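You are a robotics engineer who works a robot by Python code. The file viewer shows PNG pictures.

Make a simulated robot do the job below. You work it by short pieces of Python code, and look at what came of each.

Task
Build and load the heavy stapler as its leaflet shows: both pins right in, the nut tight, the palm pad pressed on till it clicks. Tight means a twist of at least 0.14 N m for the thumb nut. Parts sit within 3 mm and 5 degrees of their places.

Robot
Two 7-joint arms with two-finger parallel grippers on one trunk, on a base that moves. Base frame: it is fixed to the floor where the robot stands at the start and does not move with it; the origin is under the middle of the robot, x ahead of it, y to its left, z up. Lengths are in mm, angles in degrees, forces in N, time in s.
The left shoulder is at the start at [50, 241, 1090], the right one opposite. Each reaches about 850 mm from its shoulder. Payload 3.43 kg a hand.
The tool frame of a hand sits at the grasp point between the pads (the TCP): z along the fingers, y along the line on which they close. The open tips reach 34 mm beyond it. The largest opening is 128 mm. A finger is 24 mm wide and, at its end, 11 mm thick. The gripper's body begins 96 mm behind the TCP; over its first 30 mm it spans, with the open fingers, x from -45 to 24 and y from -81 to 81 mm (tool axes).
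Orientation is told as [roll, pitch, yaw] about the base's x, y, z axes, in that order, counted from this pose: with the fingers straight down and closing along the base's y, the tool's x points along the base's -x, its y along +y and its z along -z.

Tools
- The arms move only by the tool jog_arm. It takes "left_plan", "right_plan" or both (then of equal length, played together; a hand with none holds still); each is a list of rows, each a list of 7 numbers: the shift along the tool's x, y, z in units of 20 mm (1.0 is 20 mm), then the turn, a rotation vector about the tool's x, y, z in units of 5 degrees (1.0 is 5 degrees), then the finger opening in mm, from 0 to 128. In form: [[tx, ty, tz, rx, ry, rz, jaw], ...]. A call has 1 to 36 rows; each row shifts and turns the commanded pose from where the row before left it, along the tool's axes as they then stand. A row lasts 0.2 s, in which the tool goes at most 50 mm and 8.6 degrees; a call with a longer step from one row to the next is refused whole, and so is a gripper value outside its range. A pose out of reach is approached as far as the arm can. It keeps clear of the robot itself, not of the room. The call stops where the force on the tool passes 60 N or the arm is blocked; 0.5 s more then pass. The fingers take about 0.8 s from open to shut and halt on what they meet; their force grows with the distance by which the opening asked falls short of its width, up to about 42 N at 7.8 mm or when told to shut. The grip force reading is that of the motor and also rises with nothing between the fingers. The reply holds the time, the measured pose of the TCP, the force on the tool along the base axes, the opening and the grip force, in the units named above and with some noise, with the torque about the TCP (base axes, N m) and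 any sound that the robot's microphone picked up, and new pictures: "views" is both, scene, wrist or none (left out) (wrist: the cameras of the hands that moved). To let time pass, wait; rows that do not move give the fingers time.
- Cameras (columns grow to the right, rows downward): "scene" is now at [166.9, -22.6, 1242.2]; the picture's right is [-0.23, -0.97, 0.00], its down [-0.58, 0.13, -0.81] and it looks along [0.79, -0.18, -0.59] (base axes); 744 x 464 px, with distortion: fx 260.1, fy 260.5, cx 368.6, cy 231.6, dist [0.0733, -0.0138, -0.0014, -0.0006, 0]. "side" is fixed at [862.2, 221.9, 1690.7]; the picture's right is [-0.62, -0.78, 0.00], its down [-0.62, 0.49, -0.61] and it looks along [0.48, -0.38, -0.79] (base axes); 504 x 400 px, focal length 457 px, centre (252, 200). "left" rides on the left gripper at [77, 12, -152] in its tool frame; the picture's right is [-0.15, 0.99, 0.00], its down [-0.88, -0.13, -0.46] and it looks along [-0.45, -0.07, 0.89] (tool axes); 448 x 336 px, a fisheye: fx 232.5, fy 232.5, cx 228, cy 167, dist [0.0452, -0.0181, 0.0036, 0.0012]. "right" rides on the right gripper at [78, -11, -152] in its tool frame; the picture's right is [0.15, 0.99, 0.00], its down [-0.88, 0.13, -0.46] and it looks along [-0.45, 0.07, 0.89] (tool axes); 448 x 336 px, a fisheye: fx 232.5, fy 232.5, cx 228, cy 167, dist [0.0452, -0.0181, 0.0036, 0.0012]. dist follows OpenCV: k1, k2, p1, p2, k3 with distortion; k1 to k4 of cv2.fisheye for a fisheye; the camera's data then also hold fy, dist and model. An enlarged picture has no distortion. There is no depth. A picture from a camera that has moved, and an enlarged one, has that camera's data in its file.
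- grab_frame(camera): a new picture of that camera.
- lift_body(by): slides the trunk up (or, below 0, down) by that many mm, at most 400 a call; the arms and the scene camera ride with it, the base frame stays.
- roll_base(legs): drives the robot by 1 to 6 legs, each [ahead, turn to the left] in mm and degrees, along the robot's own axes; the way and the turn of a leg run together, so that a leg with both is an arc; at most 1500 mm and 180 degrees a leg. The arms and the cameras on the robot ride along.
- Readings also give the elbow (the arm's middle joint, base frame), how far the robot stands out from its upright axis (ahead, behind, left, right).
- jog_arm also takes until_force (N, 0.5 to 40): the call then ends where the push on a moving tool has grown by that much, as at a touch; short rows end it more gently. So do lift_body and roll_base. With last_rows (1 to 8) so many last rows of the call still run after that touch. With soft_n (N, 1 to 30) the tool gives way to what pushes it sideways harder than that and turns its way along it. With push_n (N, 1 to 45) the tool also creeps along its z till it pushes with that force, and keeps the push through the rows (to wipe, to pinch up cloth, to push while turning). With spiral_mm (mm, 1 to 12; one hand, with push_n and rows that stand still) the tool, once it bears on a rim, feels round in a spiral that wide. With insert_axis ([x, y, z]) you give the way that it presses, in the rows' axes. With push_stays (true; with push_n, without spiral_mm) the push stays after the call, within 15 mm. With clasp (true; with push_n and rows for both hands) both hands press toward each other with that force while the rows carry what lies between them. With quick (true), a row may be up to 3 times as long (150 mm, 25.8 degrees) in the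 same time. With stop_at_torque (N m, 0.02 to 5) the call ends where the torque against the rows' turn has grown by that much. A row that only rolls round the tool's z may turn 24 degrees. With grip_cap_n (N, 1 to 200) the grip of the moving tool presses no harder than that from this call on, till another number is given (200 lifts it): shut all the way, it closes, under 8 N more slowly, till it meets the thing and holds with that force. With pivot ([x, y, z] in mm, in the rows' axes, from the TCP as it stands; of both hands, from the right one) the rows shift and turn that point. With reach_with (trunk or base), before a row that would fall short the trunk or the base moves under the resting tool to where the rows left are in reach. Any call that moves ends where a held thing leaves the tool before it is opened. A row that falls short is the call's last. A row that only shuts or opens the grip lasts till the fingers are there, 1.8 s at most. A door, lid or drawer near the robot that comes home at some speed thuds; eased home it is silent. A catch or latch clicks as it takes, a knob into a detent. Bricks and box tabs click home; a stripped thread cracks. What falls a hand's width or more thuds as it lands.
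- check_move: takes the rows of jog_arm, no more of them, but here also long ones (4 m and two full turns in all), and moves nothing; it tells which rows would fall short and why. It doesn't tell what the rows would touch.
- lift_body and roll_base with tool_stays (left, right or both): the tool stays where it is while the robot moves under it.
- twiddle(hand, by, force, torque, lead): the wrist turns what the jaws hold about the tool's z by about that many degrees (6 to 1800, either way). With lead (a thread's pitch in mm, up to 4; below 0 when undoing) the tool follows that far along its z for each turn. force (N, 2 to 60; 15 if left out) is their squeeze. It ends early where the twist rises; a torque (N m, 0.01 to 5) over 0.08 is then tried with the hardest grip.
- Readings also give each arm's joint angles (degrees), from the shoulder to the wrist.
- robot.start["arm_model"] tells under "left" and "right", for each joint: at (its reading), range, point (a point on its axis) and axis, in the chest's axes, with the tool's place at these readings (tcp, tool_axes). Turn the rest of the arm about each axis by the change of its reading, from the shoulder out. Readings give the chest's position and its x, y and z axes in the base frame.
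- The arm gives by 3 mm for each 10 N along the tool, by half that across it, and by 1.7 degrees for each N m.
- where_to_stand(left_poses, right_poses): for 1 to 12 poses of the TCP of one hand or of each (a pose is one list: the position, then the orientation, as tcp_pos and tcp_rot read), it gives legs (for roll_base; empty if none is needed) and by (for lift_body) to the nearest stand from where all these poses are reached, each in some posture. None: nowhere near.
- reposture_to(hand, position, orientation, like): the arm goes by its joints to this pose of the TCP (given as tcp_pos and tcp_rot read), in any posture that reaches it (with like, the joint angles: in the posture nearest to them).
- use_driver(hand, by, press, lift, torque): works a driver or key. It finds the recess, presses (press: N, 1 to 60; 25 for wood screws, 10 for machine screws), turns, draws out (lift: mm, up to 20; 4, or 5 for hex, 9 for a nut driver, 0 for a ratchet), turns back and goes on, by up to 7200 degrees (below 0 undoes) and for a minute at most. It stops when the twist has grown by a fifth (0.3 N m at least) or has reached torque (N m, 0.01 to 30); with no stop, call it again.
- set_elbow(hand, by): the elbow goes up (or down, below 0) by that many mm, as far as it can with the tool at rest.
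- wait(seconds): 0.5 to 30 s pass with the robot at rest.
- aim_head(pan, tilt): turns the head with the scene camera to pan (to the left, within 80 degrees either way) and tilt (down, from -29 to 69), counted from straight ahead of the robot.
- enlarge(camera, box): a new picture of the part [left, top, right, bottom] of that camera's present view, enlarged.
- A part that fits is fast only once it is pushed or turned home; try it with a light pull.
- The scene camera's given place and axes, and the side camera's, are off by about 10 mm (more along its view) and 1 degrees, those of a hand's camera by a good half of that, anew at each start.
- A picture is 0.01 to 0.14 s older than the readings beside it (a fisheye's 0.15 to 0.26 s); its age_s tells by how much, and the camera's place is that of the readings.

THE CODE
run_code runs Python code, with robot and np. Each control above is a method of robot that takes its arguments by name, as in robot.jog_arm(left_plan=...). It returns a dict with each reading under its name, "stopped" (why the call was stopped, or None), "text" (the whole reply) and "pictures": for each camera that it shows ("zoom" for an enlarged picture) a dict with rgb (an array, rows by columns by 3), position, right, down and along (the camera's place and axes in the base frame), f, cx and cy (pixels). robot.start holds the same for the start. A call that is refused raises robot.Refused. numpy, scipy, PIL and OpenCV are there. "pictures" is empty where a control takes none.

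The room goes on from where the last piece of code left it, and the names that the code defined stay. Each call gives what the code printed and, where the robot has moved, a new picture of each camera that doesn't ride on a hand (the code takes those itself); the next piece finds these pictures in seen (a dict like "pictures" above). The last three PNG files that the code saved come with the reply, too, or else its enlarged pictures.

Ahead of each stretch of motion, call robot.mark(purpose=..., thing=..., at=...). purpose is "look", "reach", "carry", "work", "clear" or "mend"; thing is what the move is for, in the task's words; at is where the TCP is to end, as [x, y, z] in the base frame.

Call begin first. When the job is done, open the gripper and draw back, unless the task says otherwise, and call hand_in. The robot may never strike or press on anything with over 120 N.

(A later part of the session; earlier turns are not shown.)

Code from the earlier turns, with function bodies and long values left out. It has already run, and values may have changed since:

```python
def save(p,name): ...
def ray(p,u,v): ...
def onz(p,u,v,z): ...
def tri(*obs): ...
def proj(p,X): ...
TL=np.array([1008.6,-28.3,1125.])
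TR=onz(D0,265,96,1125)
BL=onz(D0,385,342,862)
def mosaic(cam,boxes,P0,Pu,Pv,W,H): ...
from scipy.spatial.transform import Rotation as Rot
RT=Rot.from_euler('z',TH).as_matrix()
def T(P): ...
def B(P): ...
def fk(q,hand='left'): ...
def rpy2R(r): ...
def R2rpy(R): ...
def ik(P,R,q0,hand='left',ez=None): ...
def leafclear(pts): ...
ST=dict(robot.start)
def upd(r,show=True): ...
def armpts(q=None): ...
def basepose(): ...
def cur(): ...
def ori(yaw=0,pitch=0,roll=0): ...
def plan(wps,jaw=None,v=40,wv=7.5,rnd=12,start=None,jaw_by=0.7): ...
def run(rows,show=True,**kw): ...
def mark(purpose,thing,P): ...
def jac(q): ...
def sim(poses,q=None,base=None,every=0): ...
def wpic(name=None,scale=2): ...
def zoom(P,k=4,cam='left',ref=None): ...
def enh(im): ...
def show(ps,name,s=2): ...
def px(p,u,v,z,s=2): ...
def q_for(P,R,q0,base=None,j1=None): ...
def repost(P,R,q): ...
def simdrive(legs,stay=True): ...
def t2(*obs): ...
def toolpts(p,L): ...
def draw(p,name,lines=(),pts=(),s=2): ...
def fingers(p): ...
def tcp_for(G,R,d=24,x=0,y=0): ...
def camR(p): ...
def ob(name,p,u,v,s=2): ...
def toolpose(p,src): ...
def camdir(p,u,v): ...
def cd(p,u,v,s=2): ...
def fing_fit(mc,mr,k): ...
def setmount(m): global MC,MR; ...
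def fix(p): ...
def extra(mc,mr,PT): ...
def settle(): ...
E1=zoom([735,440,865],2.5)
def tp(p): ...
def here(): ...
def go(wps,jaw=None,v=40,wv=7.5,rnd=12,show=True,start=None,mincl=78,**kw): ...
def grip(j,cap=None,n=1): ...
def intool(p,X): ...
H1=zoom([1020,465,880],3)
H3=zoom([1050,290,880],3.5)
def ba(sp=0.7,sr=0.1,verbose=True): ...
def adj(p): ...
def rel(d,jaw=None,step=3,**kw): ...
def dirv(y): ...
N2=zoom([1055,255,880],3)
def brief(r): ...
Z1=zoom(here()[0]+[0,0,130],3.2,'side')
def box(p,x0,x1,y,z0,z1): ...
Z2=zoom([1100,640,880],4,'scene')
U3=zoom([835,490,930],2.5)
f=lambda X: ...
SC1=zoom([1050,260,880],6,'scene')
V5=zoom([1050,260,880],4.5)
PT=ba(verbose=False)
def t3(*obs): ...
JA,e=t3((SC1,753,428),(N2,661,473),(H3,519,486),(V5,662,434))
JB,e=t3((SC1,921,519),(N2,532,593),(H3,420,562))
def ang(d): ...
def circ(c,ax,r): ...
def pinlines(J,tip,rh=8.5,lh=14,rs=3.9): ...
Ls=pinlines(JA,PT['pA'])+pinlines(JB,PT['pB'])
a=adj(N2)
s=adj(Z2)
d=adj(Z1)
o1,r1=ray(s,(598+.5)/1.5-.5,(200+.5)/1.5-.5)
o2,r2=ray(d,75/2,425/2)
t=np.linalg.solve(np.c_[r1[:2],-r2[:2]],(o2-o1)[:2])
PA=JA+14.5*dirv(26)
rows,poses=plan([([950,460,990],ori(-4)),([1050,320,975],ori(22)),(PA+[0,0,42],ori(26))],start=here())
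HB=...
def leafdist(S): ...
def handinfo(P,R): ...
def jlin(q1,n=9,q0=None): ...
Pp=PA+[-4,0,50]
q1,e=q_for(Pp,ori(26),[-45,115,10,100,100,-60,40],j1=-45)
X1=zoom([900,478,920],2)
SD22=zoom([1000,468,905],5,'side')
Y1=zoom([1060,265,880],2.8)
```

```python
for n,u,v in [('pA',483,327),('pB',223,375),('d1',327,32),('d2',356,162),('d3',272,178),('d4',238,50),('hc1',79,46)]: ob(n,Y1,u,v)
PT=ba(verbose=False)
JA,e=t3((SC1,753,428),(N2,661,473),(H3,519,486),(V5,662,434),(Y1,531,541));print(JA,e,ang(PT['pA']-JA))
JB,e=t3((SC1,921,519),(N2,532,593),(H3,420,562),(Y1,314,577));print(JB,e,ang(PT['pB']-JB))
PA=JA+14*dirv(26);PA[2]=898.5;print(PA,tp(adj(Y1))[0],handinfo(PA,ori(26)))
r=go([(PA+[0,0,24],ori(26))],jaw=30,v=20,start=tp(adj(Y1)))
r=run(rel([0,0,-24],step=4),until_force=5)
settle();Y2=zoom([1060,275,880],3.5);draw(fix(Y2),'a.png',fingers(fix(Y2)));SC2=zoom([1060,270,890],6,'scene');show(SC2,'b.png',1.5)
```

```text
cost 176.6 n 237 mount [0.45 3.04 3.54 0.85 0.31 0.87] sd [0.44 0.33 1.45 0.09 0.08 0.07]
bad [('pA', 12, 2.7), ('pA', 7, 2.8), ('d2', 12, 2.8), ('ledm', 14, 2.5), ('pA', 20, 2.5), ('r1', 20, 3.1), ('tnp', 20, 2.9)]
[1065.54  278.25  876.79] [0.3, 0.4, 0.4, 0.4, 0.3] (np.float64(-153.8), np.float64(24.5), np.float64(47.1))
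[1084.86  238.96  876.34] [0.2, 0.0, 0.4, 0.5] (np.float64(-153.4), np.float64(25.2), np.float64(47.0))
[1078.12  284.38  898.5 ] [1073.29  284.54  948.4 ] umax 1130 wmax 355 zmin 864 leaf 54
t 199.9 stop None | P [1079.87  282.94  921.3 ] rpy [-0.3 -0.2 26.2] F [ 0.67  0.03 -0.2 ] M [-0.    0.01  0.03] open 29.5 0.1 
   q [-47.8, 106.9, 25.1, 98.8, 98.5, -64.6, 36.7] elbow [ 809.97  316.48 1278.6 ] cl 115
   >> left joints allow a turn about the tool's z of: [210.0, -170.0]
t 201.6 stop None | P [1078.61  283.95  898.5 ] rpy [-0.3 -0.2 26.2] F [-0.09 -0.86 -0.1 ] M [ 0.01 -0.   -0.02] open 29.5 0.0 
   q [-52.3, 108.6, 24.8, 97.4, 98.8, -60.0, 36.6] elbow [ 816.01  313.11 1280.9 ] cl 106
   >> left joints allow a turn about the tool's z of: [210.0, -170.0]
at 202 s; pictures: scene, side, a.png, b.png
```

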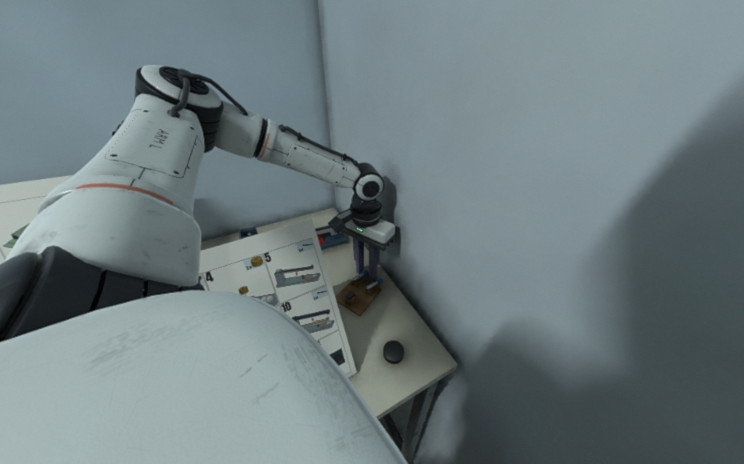

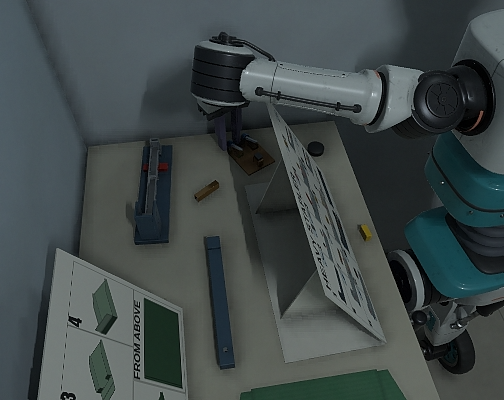

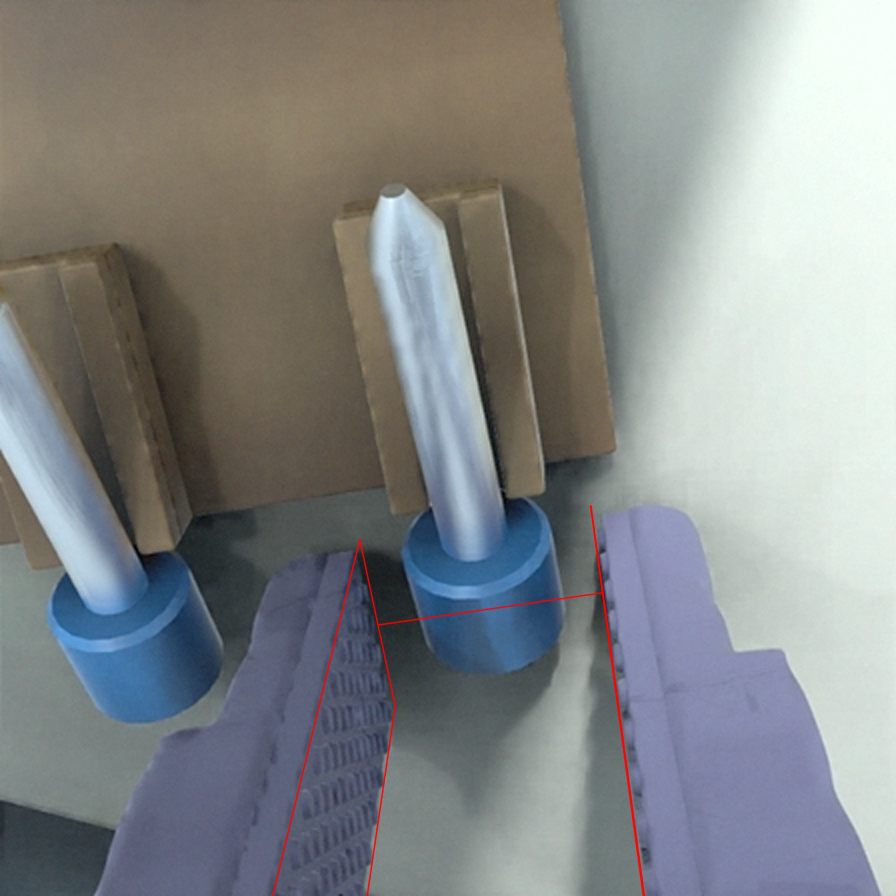

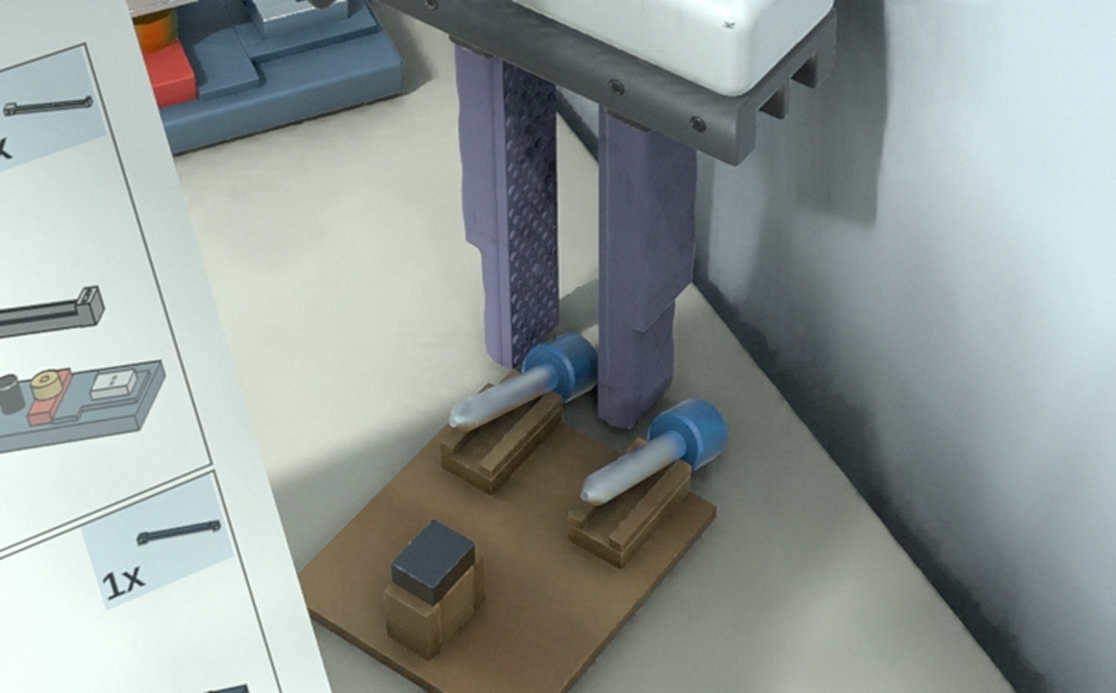

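```python
r=grip(0,38)
mark('carry','first pin',[832,440,940])
r=go([(PA+[0,0,25],ori(26)),(PA+[-15,15,55],ori(24))],v=22)
settle();Y3=zoom(here()[0]+here()[1]@[30,0,15],3.5);SC3=zoom([1050,280,915],6,'scene');show(Y3,'a.png');show(SC3,'b.png');print(tp(Y3)[0])
```

```text
t 202.8 stop None | P [1078.53  283.9   898.2 ] rpy [-0.4 -0.2 26.2] F [0.12 0.19 0.2 ] M [-0.03  0.01 -0.02] open 16.4 41.7 
   q [-52.3, 108.5, 24.8, 97.4, 98.8, -59.9, 36.6] elbow [ 817.04  313.12 1282.4 ] cl 106
   >> left_mean force: [-0.11, 0.04, 0.05]
   >> right_mean force: [-0.1, -0.18, -0.32]
   >> left joints allow a turn about the tool's z of: [210.0, -170.0]
t 204.2 stop None | P [1062.4   298.79  954.2 ] rpy [-0.1  0.2 24. ] F [ 0.34  1.23 -1.  ] M [ 0.   -0.01  0.04] open 16.4 42.2 
   q [-37.7, 100.5, 23.6, 99.9, 96.2, -74.5, 31.7] elbow [ 773.56  321.73 1268.6 ] cl 129
   >> left joints allow a turn about the tool's z of: [200.0, -140.0]
[1062.26  299.54  954.21]
at 205 s; pictures: scene, side, a.png, b.png
```

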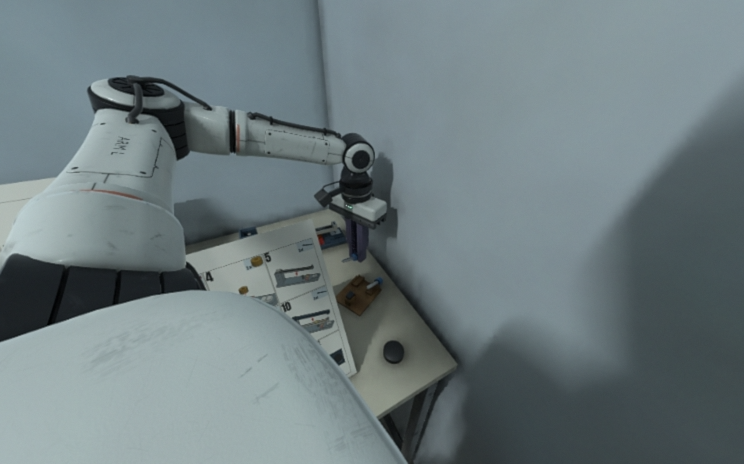

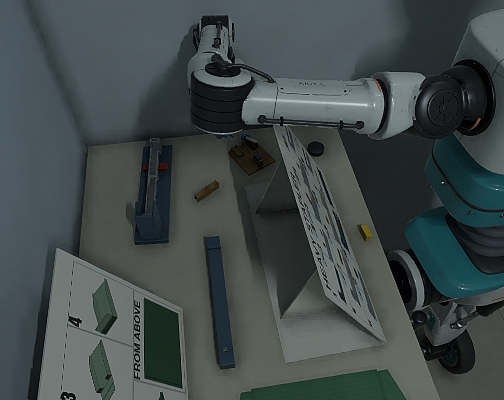

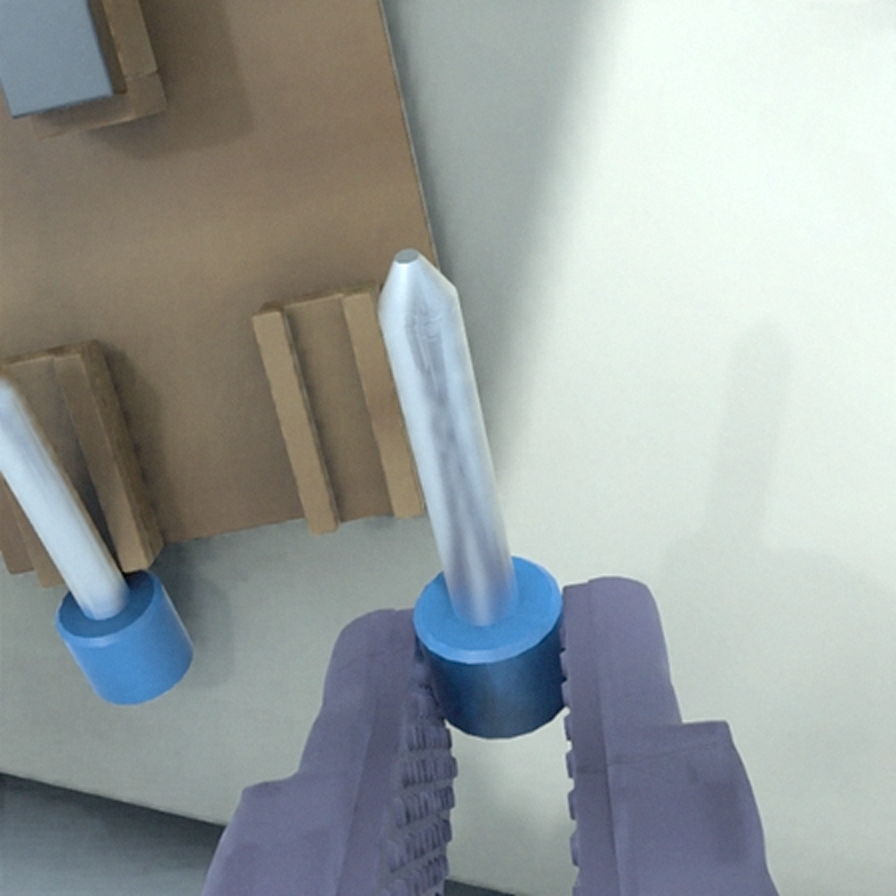

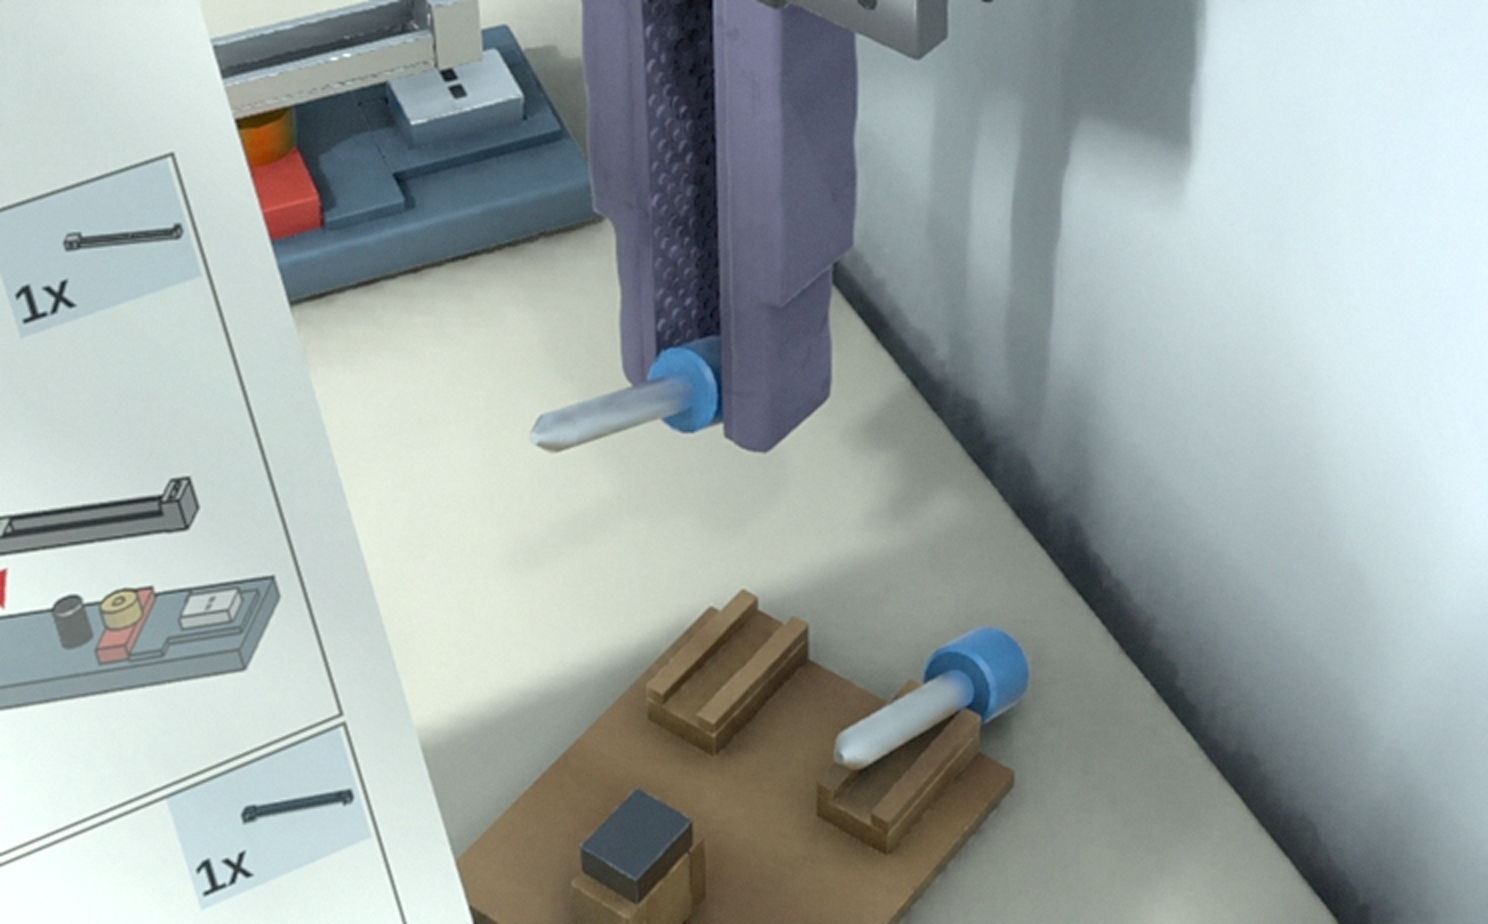

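```python
for n,L in {'d2':[(Y3,114,95)],'d3':[(Y3,12,116)],'tipY':[(Y3,406,257),(SC3,534,435)],'JY':[(Y3,486,604),(SC3,679,392)]}.items():
    for o in L: ob(n,*o)
PT=ba(verbose=False);a=adj(Y3)
tipT=intool(a,PT['tipY']);JT=intool(a,PT['JY']);print(tipT,JT,ang(tipT-JT))
el=-ang(tipT-JT)[1];YB=-4.95;RB=Rot.from_euler('z',YB,degrees=True).as_matrix()
TC=np.mean([PT[k] for k in['tnm','tnp','tfm','tfp']],0)
Rp=ori(YB-90,-el);ay=RB[:,1];print(Rp@(tipT-JT)/47,ay)
HL=PT['hl']+RB@[0.4,0,0];Pt=HL-14*ay-Rp@tipT;print(HL,Pt)
wps=[([985,345,975],ori(-10)),([880,385,975],ori(-70,-12)),(Pt,Rp)]
rows,poses=plan(wps,start=tp(a));sim(poses,every=3)
for P,R in poses[::3]+poses[-1:]: print(handinfo(P,R),(P+R@tipT).round())
```

```text
cost 178.1 n 243 mount [0.48 3.04 3.55 0.85 0.31 0.87] sd [0.43 0.33 1.45 0.09 0.08 0.06]
bad [('pA', 12, 2.7), ('pA', 7, 2.8), ('d2', 12, 2.9), ('ledm', 14, 2.5), ('r1', 20, 3.2), ('tnp', 20, 2.9)]
[57.82  0.44  0.33] [14.61  0.37 21.11] (np.float64(0.1), np.float64(-25.7), np.float64(47.9))
[ 0.09  1.02 -0.  ] [0.09 1.   0.  ]
[835.5  463.48 914.7 ] [829.37 397.81 940.07]
0 [1055.  304.  956.] [-37.  99.  23. 100.  96. -75.  28.] err 0.0 el [ 766.  321. 1267.] cl 129 min 129
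3 [1008.  332.  969.] [-26.  79.  30. 103.  81. -96.   1.] err 0.1 el [ 709.  316. 1179.] cl 70 min 70
6 [966. 352. 975.] [ -30.   67.   45.  105.   75. -105.  -29.] err 0.0 el [ 676.  297. 1131.] cl 35 min 35
9 [929. 366. 975.] [ -34.   61.   55.  103.   76. -109.  -58.] err 0.0 el [ 651.  281. 1111.] cl 16 min 16
12 [892. 380. 975.] [ -38.   57.   62.   99.   78. -112.  -87.] err 0.0 el [ 634.  271. 1106.] cl 9 min 9
15 [855. 391. 958.] [ -41.   58.   63.   88.   82. -114. -115.] err 0.0 el [ 630.  272. 1112.] cl 13 min 8
18 [829. 398. 940.] [ -44.   61.   59.   77.   86. -115. -133.] err 0.0 el [ 634.  280. 1127.] cl 26 min 8
umax 1107 wmax 375 zmin 922 leaf 44 [1001.  284.  956.]
umax 1055 wmax 399 zmin 935 leaf 66 [950. 332. 969.]
umax 1014 wmax 427 zmin 940 leaf 68 [912. 374. 973.]
umax 985 wmax 477 zmin 939 leaf 94 [886. 405. 968.]
umax 956 wmax 519 zmin 939 leaf 132 [867. 431. 964.]
umax 921 wmax 555 zmin 921 leaf 168 [848. 446. 939.]
umax 903 wmax 573 zmin 904 leaf 193 [834. 450. 915.]
umax 903 wmax 573 zmin 904 leaf 193 [834. 450. 915.]
at 205 s; pictures: none, as the robot has not moved
```

```python
Pt=HL-22*ay-Rp@tipT
q1,e=q_for(Pt,Rp,[40,105,-60,77,110,-90,-135],j1=45);print(q1,e);jlin(q1)
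q0=np.array(ST['left_joint angles']);A=np.array(ST['chest axes'])
for t in np.linspace(0,1,11):
    p,r_,_=fk(q0+t*(q1-q0));print(f(T((p+r_@tipT)@A+ST['chest position'])),end=' ')
```

```text
[  45.    110.41  -81.8    79.93  130.52  -79.76 -143.55] 5.145241995227692e-05
[1063.  299.  955.] [-0.  0. 24.] [ 775.  320. 1271.] 129 umax 1115 wmax 371 zmin 920 leaf 41
[1040.  316.  953.] [-1.  4.  7.] [ 769.  319. 1281.] 137 umax 1101 wmax 389 zmin 918 leaf 81
[1014.  334.  953.] [-4.  6. -9.] [ 760.  318. 1291.] 143 umax 1089 wmax 412 zmin 916 leaf 87
[987. 351. 955.] [ -9.   5. -25.] [ 748.  316. 1299.] 148 umax 1069 wmax 441 zmin 916 leaf 97
[957. 367. 956.] [-13.   2. -39.] [ 734.  314. 1305.] 151 umax 1044 wmax 485 zmin 916 leaf 103
[926. 380. 957.] [-15.  -4. -53.] [ 717.  311. 1308.] 153 umax 1014 wmax 521 zmin 915 leaf 132
[894. 388. 954.] [-14. -12. -66.] [ 699.  308. 1308.] 153 umax 983 wmax 546 zmin 912 leaf 158
[863. 392. 949.] [ -9. -20. -80.] [ 680.  305. 1304.] 152 umax 946 wmax 560 zmin 909 leaf 174
[834. 390. 939.] [ -0. -26. -95.] [ 661.  301. 1296.] 147 umax 908 wmax 565 zmin 903 leaf 186
[ 189.69 -191.37  954.55] [ 165.46 -167.21  955.98] [ 142.8  -141.89  958.01] [ 121.45 -116.88  959.55] [101.13 -93.53 959.68] [ 81.7  -73.05 957.73] [ 63.19 -56.47 953.28] [ 45.86 -44.61 946.28] [ 30.13 -38.03 936.97] [ 16.5  -37.   925.87] [  5.36 -41.47 913.7 ]
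at 205 s; pictures: none, as the robot has not moved
```

```python
mark('carry','first pin',Pt)
r=repost(Pt,Rp,q1)
settle();AA1=zoom([835,460,935],2.6);SD23=zoom([835,445,925],6,'side');show(AA1,'a.png');show(SD23,'b.png');print(tp(AA1)[0])
```

```text
Traceback (most recent call last):
  File "code71", line 3, in <module>
    r=repost(Pt,Rp,q1)
  File "code17", line 3, in repost
    return upd(robot.reposture_to(hand='left',position=B(P).tolist(),orientation=R2rpy(RT@R).tolist(),like=[float(x) for x in q]))
               ~~~~~~~~~~~~~~~~~~^^^^^^^^^^^^^^^^^^^^^^^^^^^^^^^^^^^^^^^^^^^^^^^^^^^^^^^^^^^^^^^^^^^^^^^^^^^^^^^^^^^^^^^^^^^^^^^^
Refused: it found no way there; nothing moved
at 205 s; pictures: scene, side
```

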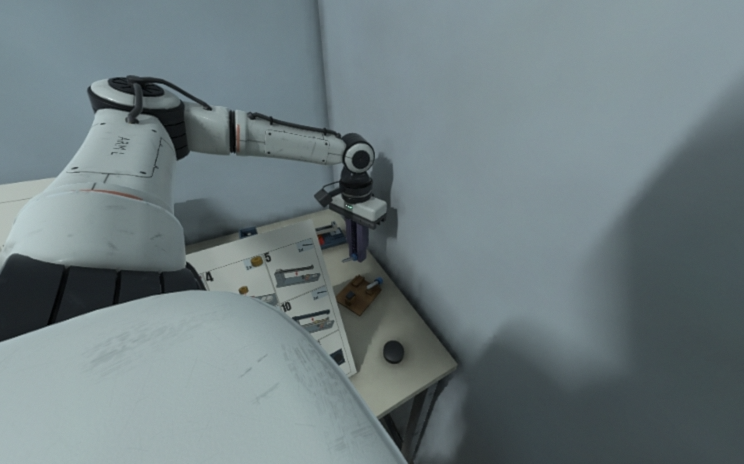

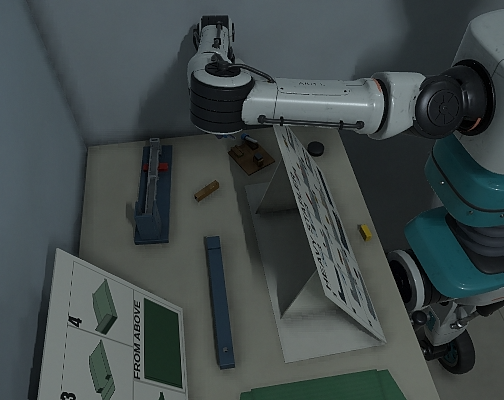

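```python
Pm=np.array([865,368,990]);Rm=ori(-78,-15)
q1,e=q_for(Pm,Rm,[40,110,-60,90,110,-80,-110],j1=45);print(q1,e);jlin(q1,6)
rows,poses=plan([(Pt,Rp)],start=(Pm,Rm));sim(poses,q1)
r=repost(Pm,Rm,q1)
settle();AA0=zoom([835,460,925],2.6);show(AA0,'c.png')
```

```text
[  45.    121.03  -72.59   98.78  124.71  -70.62 -113.53] 4.400976761994158e-05
[1063.  299.  955.] [-0.  0. 24.] [ 775.  320. 1271.] 129 umax 1115 wmax 371 zmin 920 leaf 41
[1042.  312.  967.] [-1.  3. -2.] [ 769.  316. 1298.] 143 umax 1100 wmax 380 zmin 932 leaf 88
[1010.  333.  983.] [ -3.   4. -24.] [ 749.  309. 1324.] 162 umax 1075 wmax 408 zmin 946 leaf 70
[967. 356. 996.] [ -6.   1. -44.] [ 716.  300. 1342.] 171 umax 1041 wmax 463 zmin 959 leaf 79
[ 918.  370. 1000.] [ -6.  -6. -61.] [ 674.  289. 1347.] 176 umax 994 wmax 504 zmin 962 leaf 113
[870. 368. 989.] [ -0. -15. -78.] [ 628.  275. 1336.] 173 umax 935 wmax 522 zmin 953 leaf 128
4 [829. 390. 940.] [  47.  110.  -83.   80.  129.  -80. -143.] err 0.0 el [ 653.  301. 1294.] cl 147 min 147
t 209.1 stop None | P [864.44 366.83 990.9 ] rpy [ -0.1 -14.8 -77.9] F [-0.3  -0.28 -1.1 ] M [ 0.01  0.04 -0.02] open 16.4 42.0 
   q [45.7, 122.0, -73.1, 99.3, 124.6, -70.9, -113.6] elbow [ 622.67  272.44 1338.  ] cl 174
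at 210 s; pictures: scene, side, c.png
```

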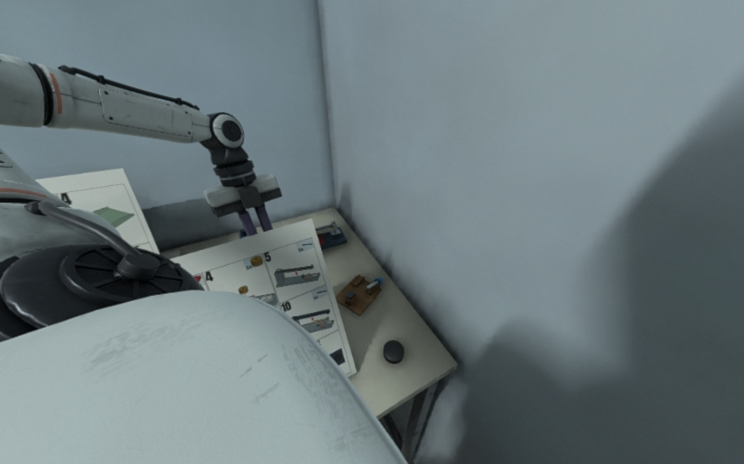

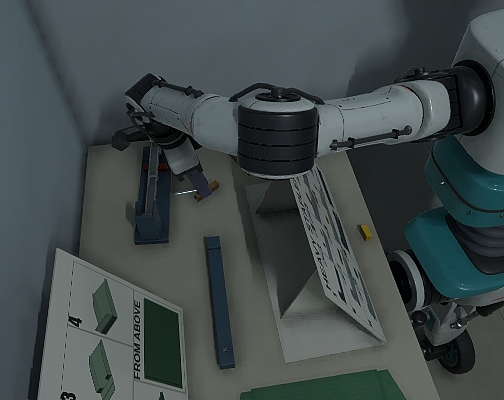

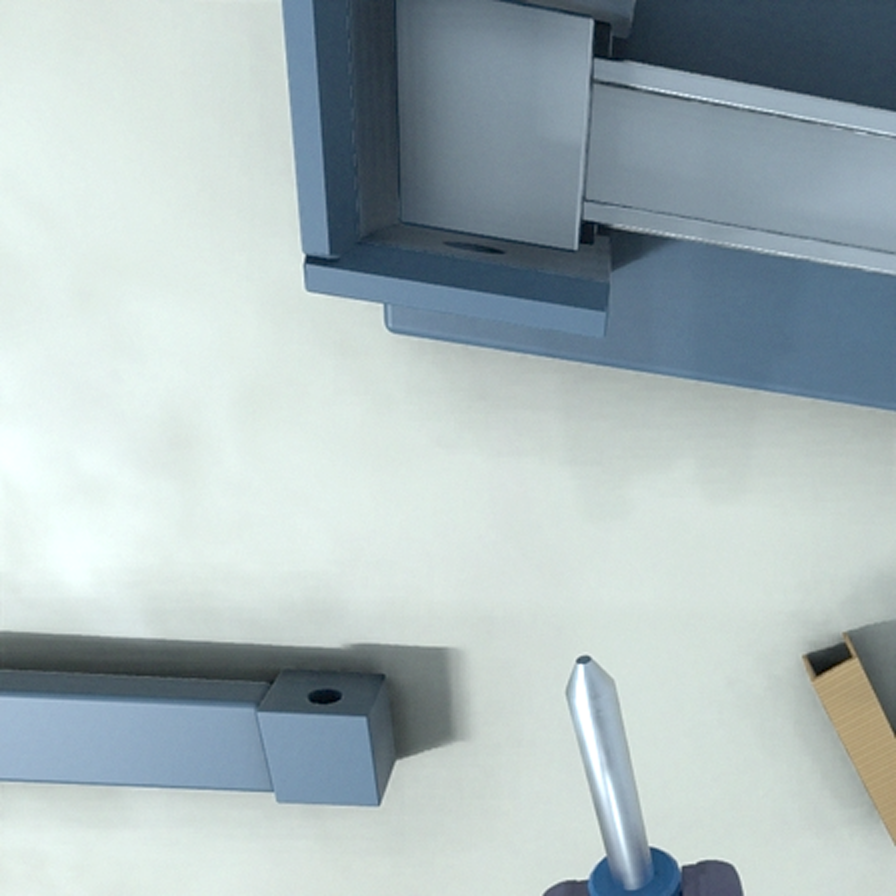

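```python
for n,u,v in [('tnm',305,291),('tfm',606,335),('lev',276,802),('lev2',381,805),('st2',855,658),('st3',812,681)]: ob(n,AA0,u,v)
PT=ba(verbose=False);TC=np.mean([PT[k] for k in['tnm','tnp','tfm','tfp']],0);a=adj(AA0)
print('hole inner',f(px(a,474,247,941.3)),'block',f(px(a,401,221,925)),f(px(a,578,249,925)),f(PT['hl']))
HL=PT['hl']+RB@[0.4,0,0];Pt=HL-10*ay-Rp@tipT
r=go([(Pt-14*ay+[0,0,6],Rp),(Pt,Rp)],v=25,wv=6,start=tp(a),rnd=6)
settle();AA1=zoom([835,460,935],2.6);SD23=zoom([835,445,925],6,'side');show(AA1,'a.png');show(SD23,'b.png');print(tp(AA1)[0],Pt)
```

```text
cost 191.3 n 249 mount [0.5  3.2  3.5  0.9  0.33 0.86] sd [0.38 0.29 1.32 0.07 0.07 0.06]
bad [('pA', 12, 2.7), ('pA', 7, 2.8), ('d2', 12, 2.9), ('r1', 20, 3.2), ('tnp', 20, 2.9)]
hole inner [  0.09 -13.97 941.3 ] block [-12.91 -13.63 925.  ] [ 14.64 -13.37 925.  ] [ -0.27 -20.04 914.69]
t 211.1 stop None | P [830.01 402.5  939.8 ] rpy [ -0.1 -25.9 -95.3] F [ 0.29  0.51 -0.1 ] M [ 0.    0.04 -0.02] open 16.4 42.5 
   q [48.3, 109.1, -83.3, 76.2, 129.1, -82.7, -144.7] elbow [ 663.67  302.53 1287.  ] cl 142
   >> left joints allow a turn about the tool's z of: [30.0, -330.0]
[829.89 402.15 940.67] [829.69 401.8  940.06]
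at 212 s; pictures: scene, side, a.png, b.png
```

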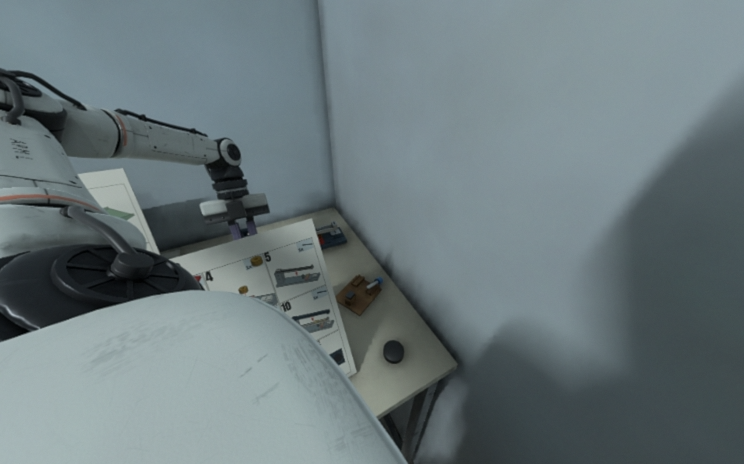

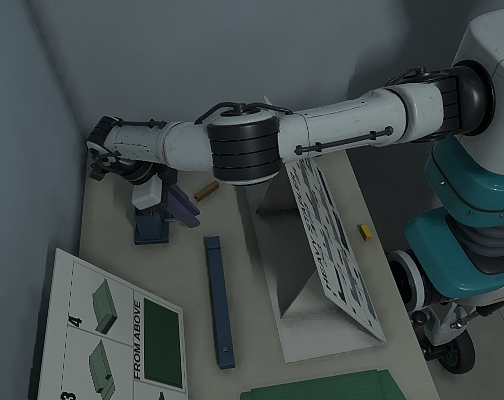

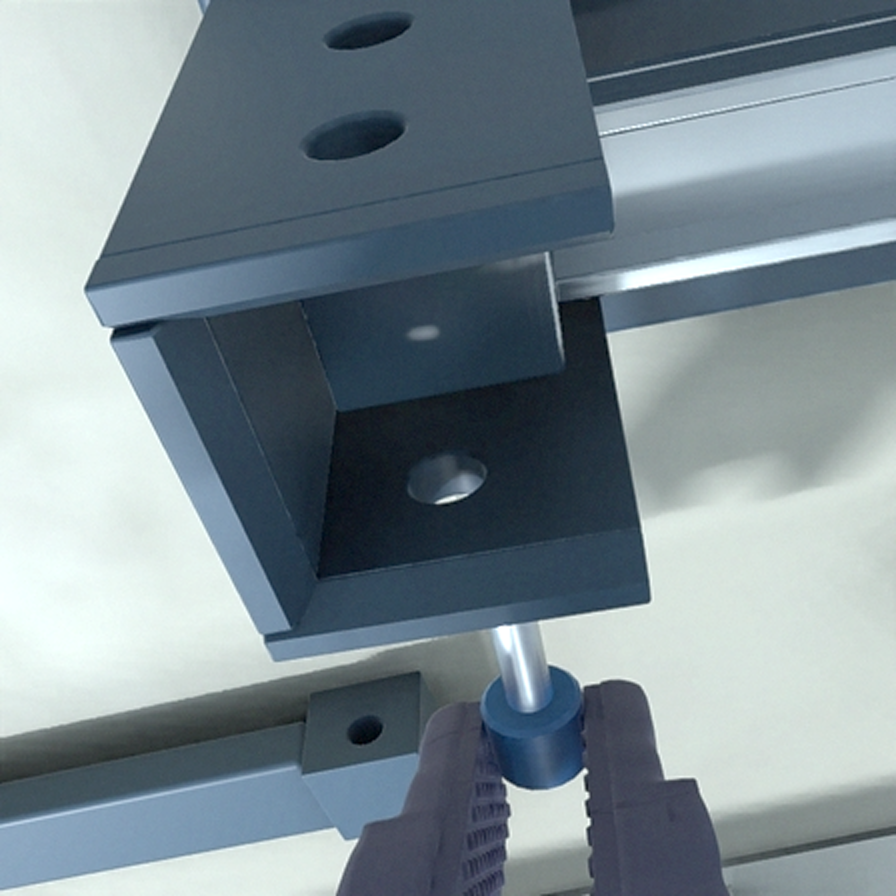

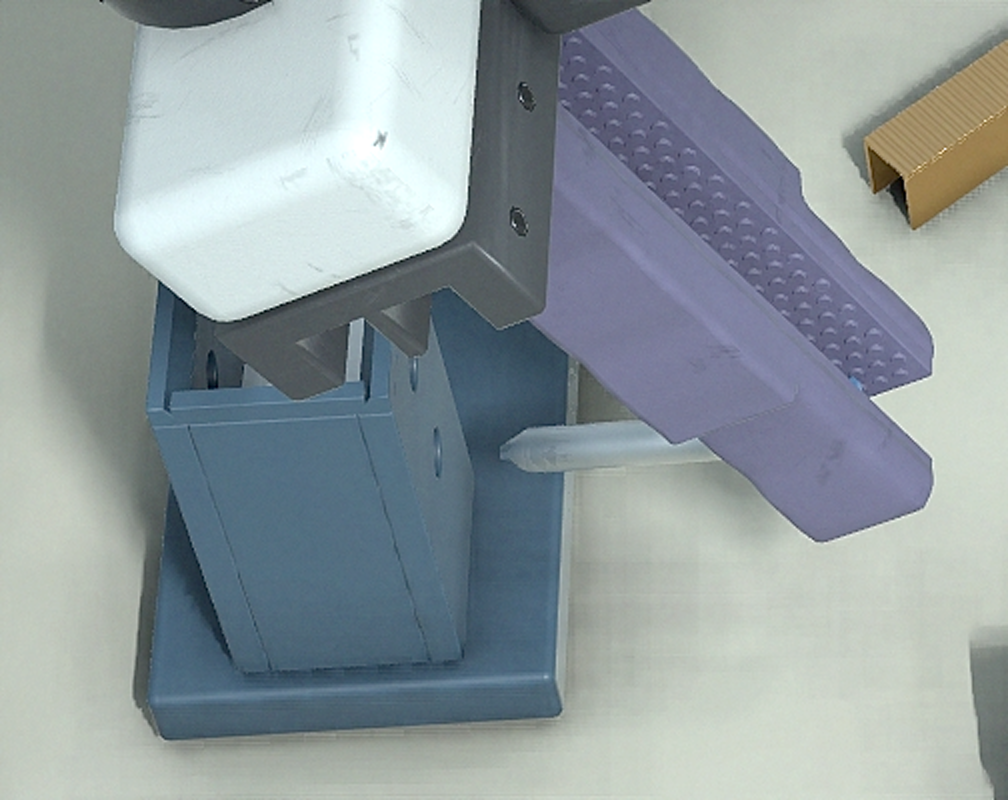

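```python
for n,u,v in [('tnp',84,290),('tfp',613,202),('tfm',650,601),('tnm',274,661)]: ob(n,AA1,u,v)
ob('lh',AA1,365,730);ob('lh',AA0,324,696);ob('lh',U3,52,187);ob('lh',E1,237,755);ob('hl',SD23,437,453)
PT=ba(verbose=False);TC=np.mean([PT[k] for k in['tnm','tnp','tfm','tfp']],0);a=adj(AA1)
def onplane(p,u,v,P0,n,s=2):
    o,r=ray(p,(u+.5)/s-.5,(v+.5)/s-.5);o=T(o);r=r@RT;return o+r*((P0-o)@n)/(r@n)
print('far holes',f(onplane(a,369,31,TC+19.9*ay,ay)),f(onplane(a,354,135,TC+19.9*ay,ay)),'inner',f(onplane(a,447,479,TC-13.8*ay,ay)),'near',f(PT['hl']),f(PT['hu']))
P,R=tp(a);tip=P+R@tipT;print('tip',f(tip),'J',f(P+R@JT),'side px',(proj(adj(SD23),B(tip))+.5)*2-.5,(proj(adj(SD23),B(PT['hl']-10*ay))+.5)*2-.5,f(onplane(adj(SD23),501,453,tip,RB[:,0])))
```

```text
cost 209.1 n 258 mount [0.64 3.13 3.32 0.88 0.3  0.86] sd [0.34 0.27 1.13 0.06 0.06 0.06]
bad [('pA', 12, 2.7), ('pA', 7, 2.8), ('d2', 12, 3.0), ('ledm', 14, 2.5), ('tfm', 19, 2.5), ('tfp', 19, 2.9), ('r1', 20, 3.3), ('tnp', 20, 3.3), ('tfp', 20, 2.6)]
far holes [ -0.2   19.9  912.75] [ -0.26  19.9  938.98] inner [  0.14 -13.8  941.01] near [ -0.23 -19.99 914.9 ] [ -0.49 -20.22 941.32]
tip [  0.43 -29.59 915.06] J [  0.22 -77.53 915.19] side px [[492.09 445.32]] [[494.37 448.84]] [  0.43 -30.77 912.59]
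at 212 s; pictures: none, as the robot has not moved
```

```python
mark('work','first pin',Pt+34*ay)
r=run(rel(RB@[-0.3,7,1.2],step=3.6)+rel(RB@[0,26,0],step=2),until_force=5)
upd(robot.wait(seconds=0.5));AA2=zoom([835,460,935],2.6);SD24=zoom([835,445,925],6,'side');show(AA2,'a.png');show(SD24,'b.png');P,R=tp(AA2);print(f(P+R@tipT))
```

```text
t 214.9 stop None | P [832.34 433.92 941.5 ] rpy [ -0.1 -25.8 -95.1] F [-0.59  0.24 -0.5 ] M [-0.01  0.   -0.02] open 16.4 41.7 
   q [48.3, 104.1, -81.7, 64.7, 128.3, -87.7, -149.0] elbow [ 681.62  311.42 1271.2 ] cl 131
   >> left joints allow a turn about the tool's z of: [20.0, -330.0]
t 215.4 stop None | P [832.39 433.83 941.5 ] rpy [ -0.1 -25.7 -95.1] F [-0.46  0.2   0.6 ] M [ 0.   -0.01  0.01] open 16.4 42.6 
   q [48.3, 104.2, -81.7, 64.8, 128.3, -87.7, -149.0] elbow [ 679.16  310.49 1268.5 ] cl 131
   >> left_mean force: [-0.12, -0.04, -0.5]
   >> right_mean force: [0.01, 0.1, 0.04]
[ -1.28   3.96 915.16]
at 215 s; pictures: scene, side, a.png, b.png
```

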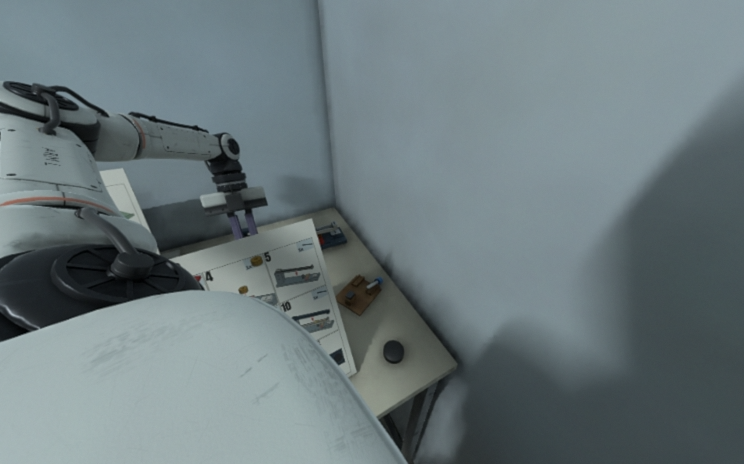

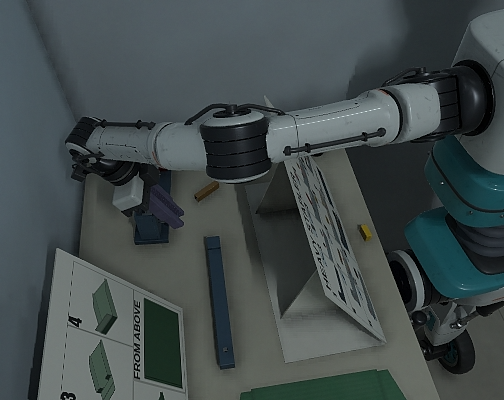

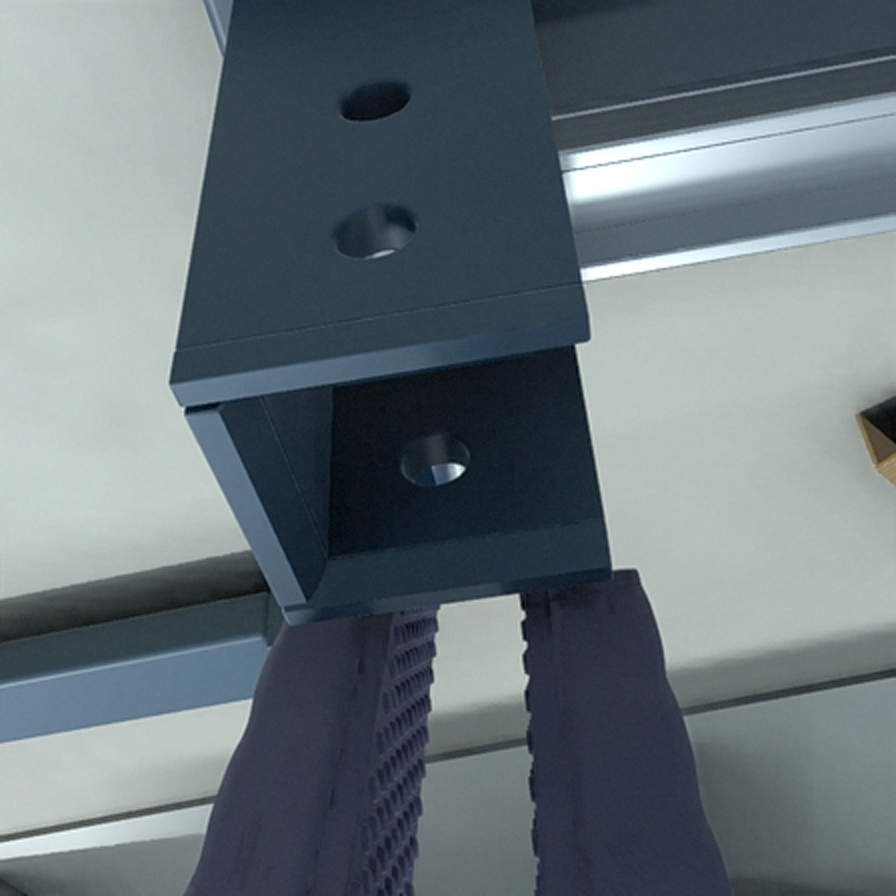

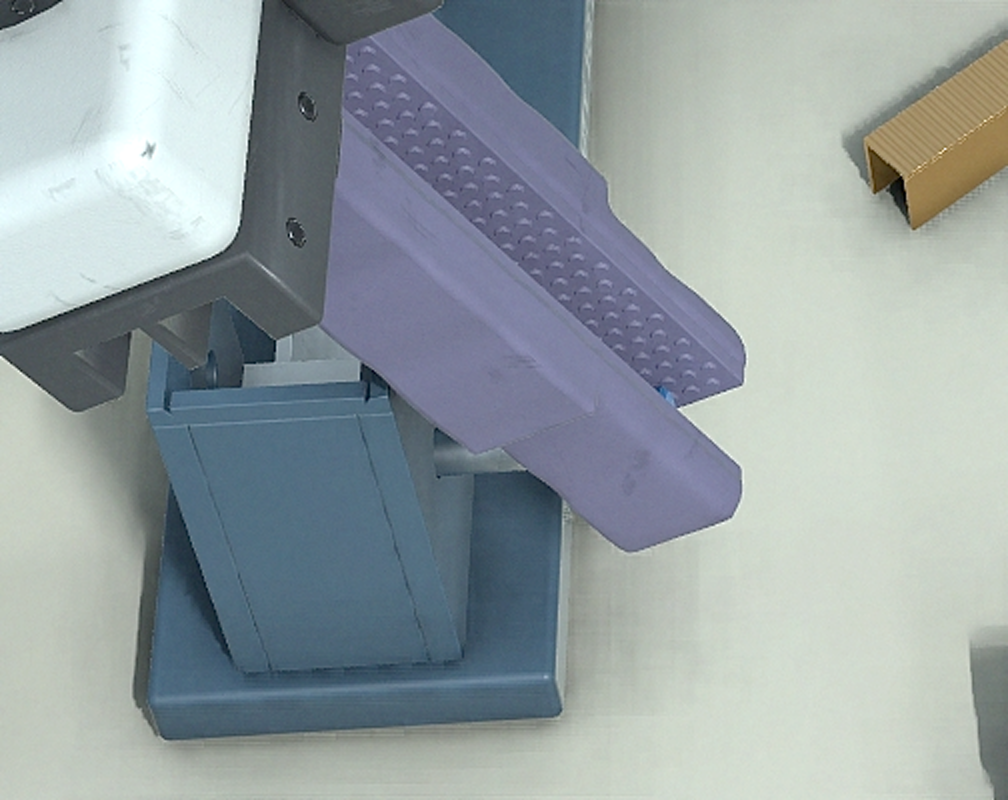

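```python
P,R=tp(AA2);Jw=P+R@JT;Rv=ori(YB-90,5);JT2=np.array([15,0.3,26]);Pv=Jw-Rv@JT2
grip(26)
r=go([(Pv,Rv)],v=20,wv=6,start=(P,R))
r=grip(0,25);settle()
AA3=zoom([835,455,925],3.2);SD25=zoom([835,465,925],6,'side')
r=run(rel(RB@[0,27,0.4],step=1.8),until_force=5)
upd(robot.wait(seconds=0.5));AA4=zoom([835,475,935],2.6);SD26=zoom([835,465,925],6,'side');show([AA3,AA4],'a.png');show(SD26,'b.png');P,R=tp(AA4);print(f(P+R@JT2))
```

```text
t 216.4 stop None | P [832.25 433.87 941.5 ] rpy [ -0.1 -25.7 -95.1] F [-0.62 -0.12 -0.5 ] M [0.   0.   0.03] open 26.5 0.0 
   q [48.3, 104.2, -81.7, 64.8, 128.3, -87.7, -149.0] elbow [ 679.16  310.49 1268.5 ] cl 131
   >> left_mean force: [0.08, 0.02, -0.2]
   >> right_mean force: [0.09, -0.17, -0.04]
   >> left joints allow a turn about the tool's z of: [20.0, -330.0]
t 218.1 stop None | P [832.38 420.84 941.3 ] rpy [  0.2   4.9 -94.9] F [-0.39  0.7   0.5 ] M [ 0.03 -0.02  0.  ] open 26.5 0.1 
   q [43.8, 123.7, -81.0, 106.1, 102.8, -52.2, -119.8] elbow [ 617.75  267.93 1342.5 ] cl 177
   >> left joints allow a turn about the tool's z of: [50.0, -330.0]
t 219.1 stop None | P [832.28 421.02 941.5 ] rpy [  0.2   4.9 -94.9] F [-0.7   0.64 -0.6 ] M [-0.01  0.02  0.03] open 16.8 23.4 
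   q [43.7, 123.8, -81.0, 106.1, 102.8, -52.1, -119.8] elbow [ 617.75  267.93 1342.5 ] cl 177
   >> left_mean force: [-0.1, -0.23, 0.23]
   >> right_mean force: [-0.36, 0.08, -0.01]
   >> left joints allow a turn about the tool's z of: [50.0, -330.0]
t 223.7 stop stopped in row 16 (left hand): the force on the tool changed by as much as was asked; the commanded pose now lies on the row's line, as far along as the tool got | P [833.86 446.04 941.3 ] rpy [  0.1   4.7 -94.9] F [ 0.91 -1.21  1.8 ] M [-0.06  0.02 -0.02] open 16.6 23.3 
   q [44.6, 121.2, -80.7, 99.4, 105.4, -54.4, -124.8] elbow [ 626.02  273.42 1335.3 ] cl 172
   >> left joints allow a turn about the tool's z of: [50.0, -330.0]
   >> stopped in row 16 (left hand): the force on the tool changed by as much as was asked; the commanded pose now lies on the row's line, as far along as the tool got
t 224.2 stop None | P [833.86 446.04 941.3 ] rpy [  0.1   4.7 -94.9] F [-0.09 -0.05  2.3 ] M [-0.01  0.02  0.01] open 16.6 24.2 
   q [44.6, 121.2, -80.7, 99.5, 105.3, -54.4, -124.7] elbow [ 626.02  273.42 1335.3 ] cl 172
   >> left_mean force: [-0.41, -0.13, 2.37]
   >> right_mean force: [0.21, 0.18, 0.25]
[ -0.7  -20.73 918.1 ]
at 224 s; pictures: scene, side, a.png, b.png
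```

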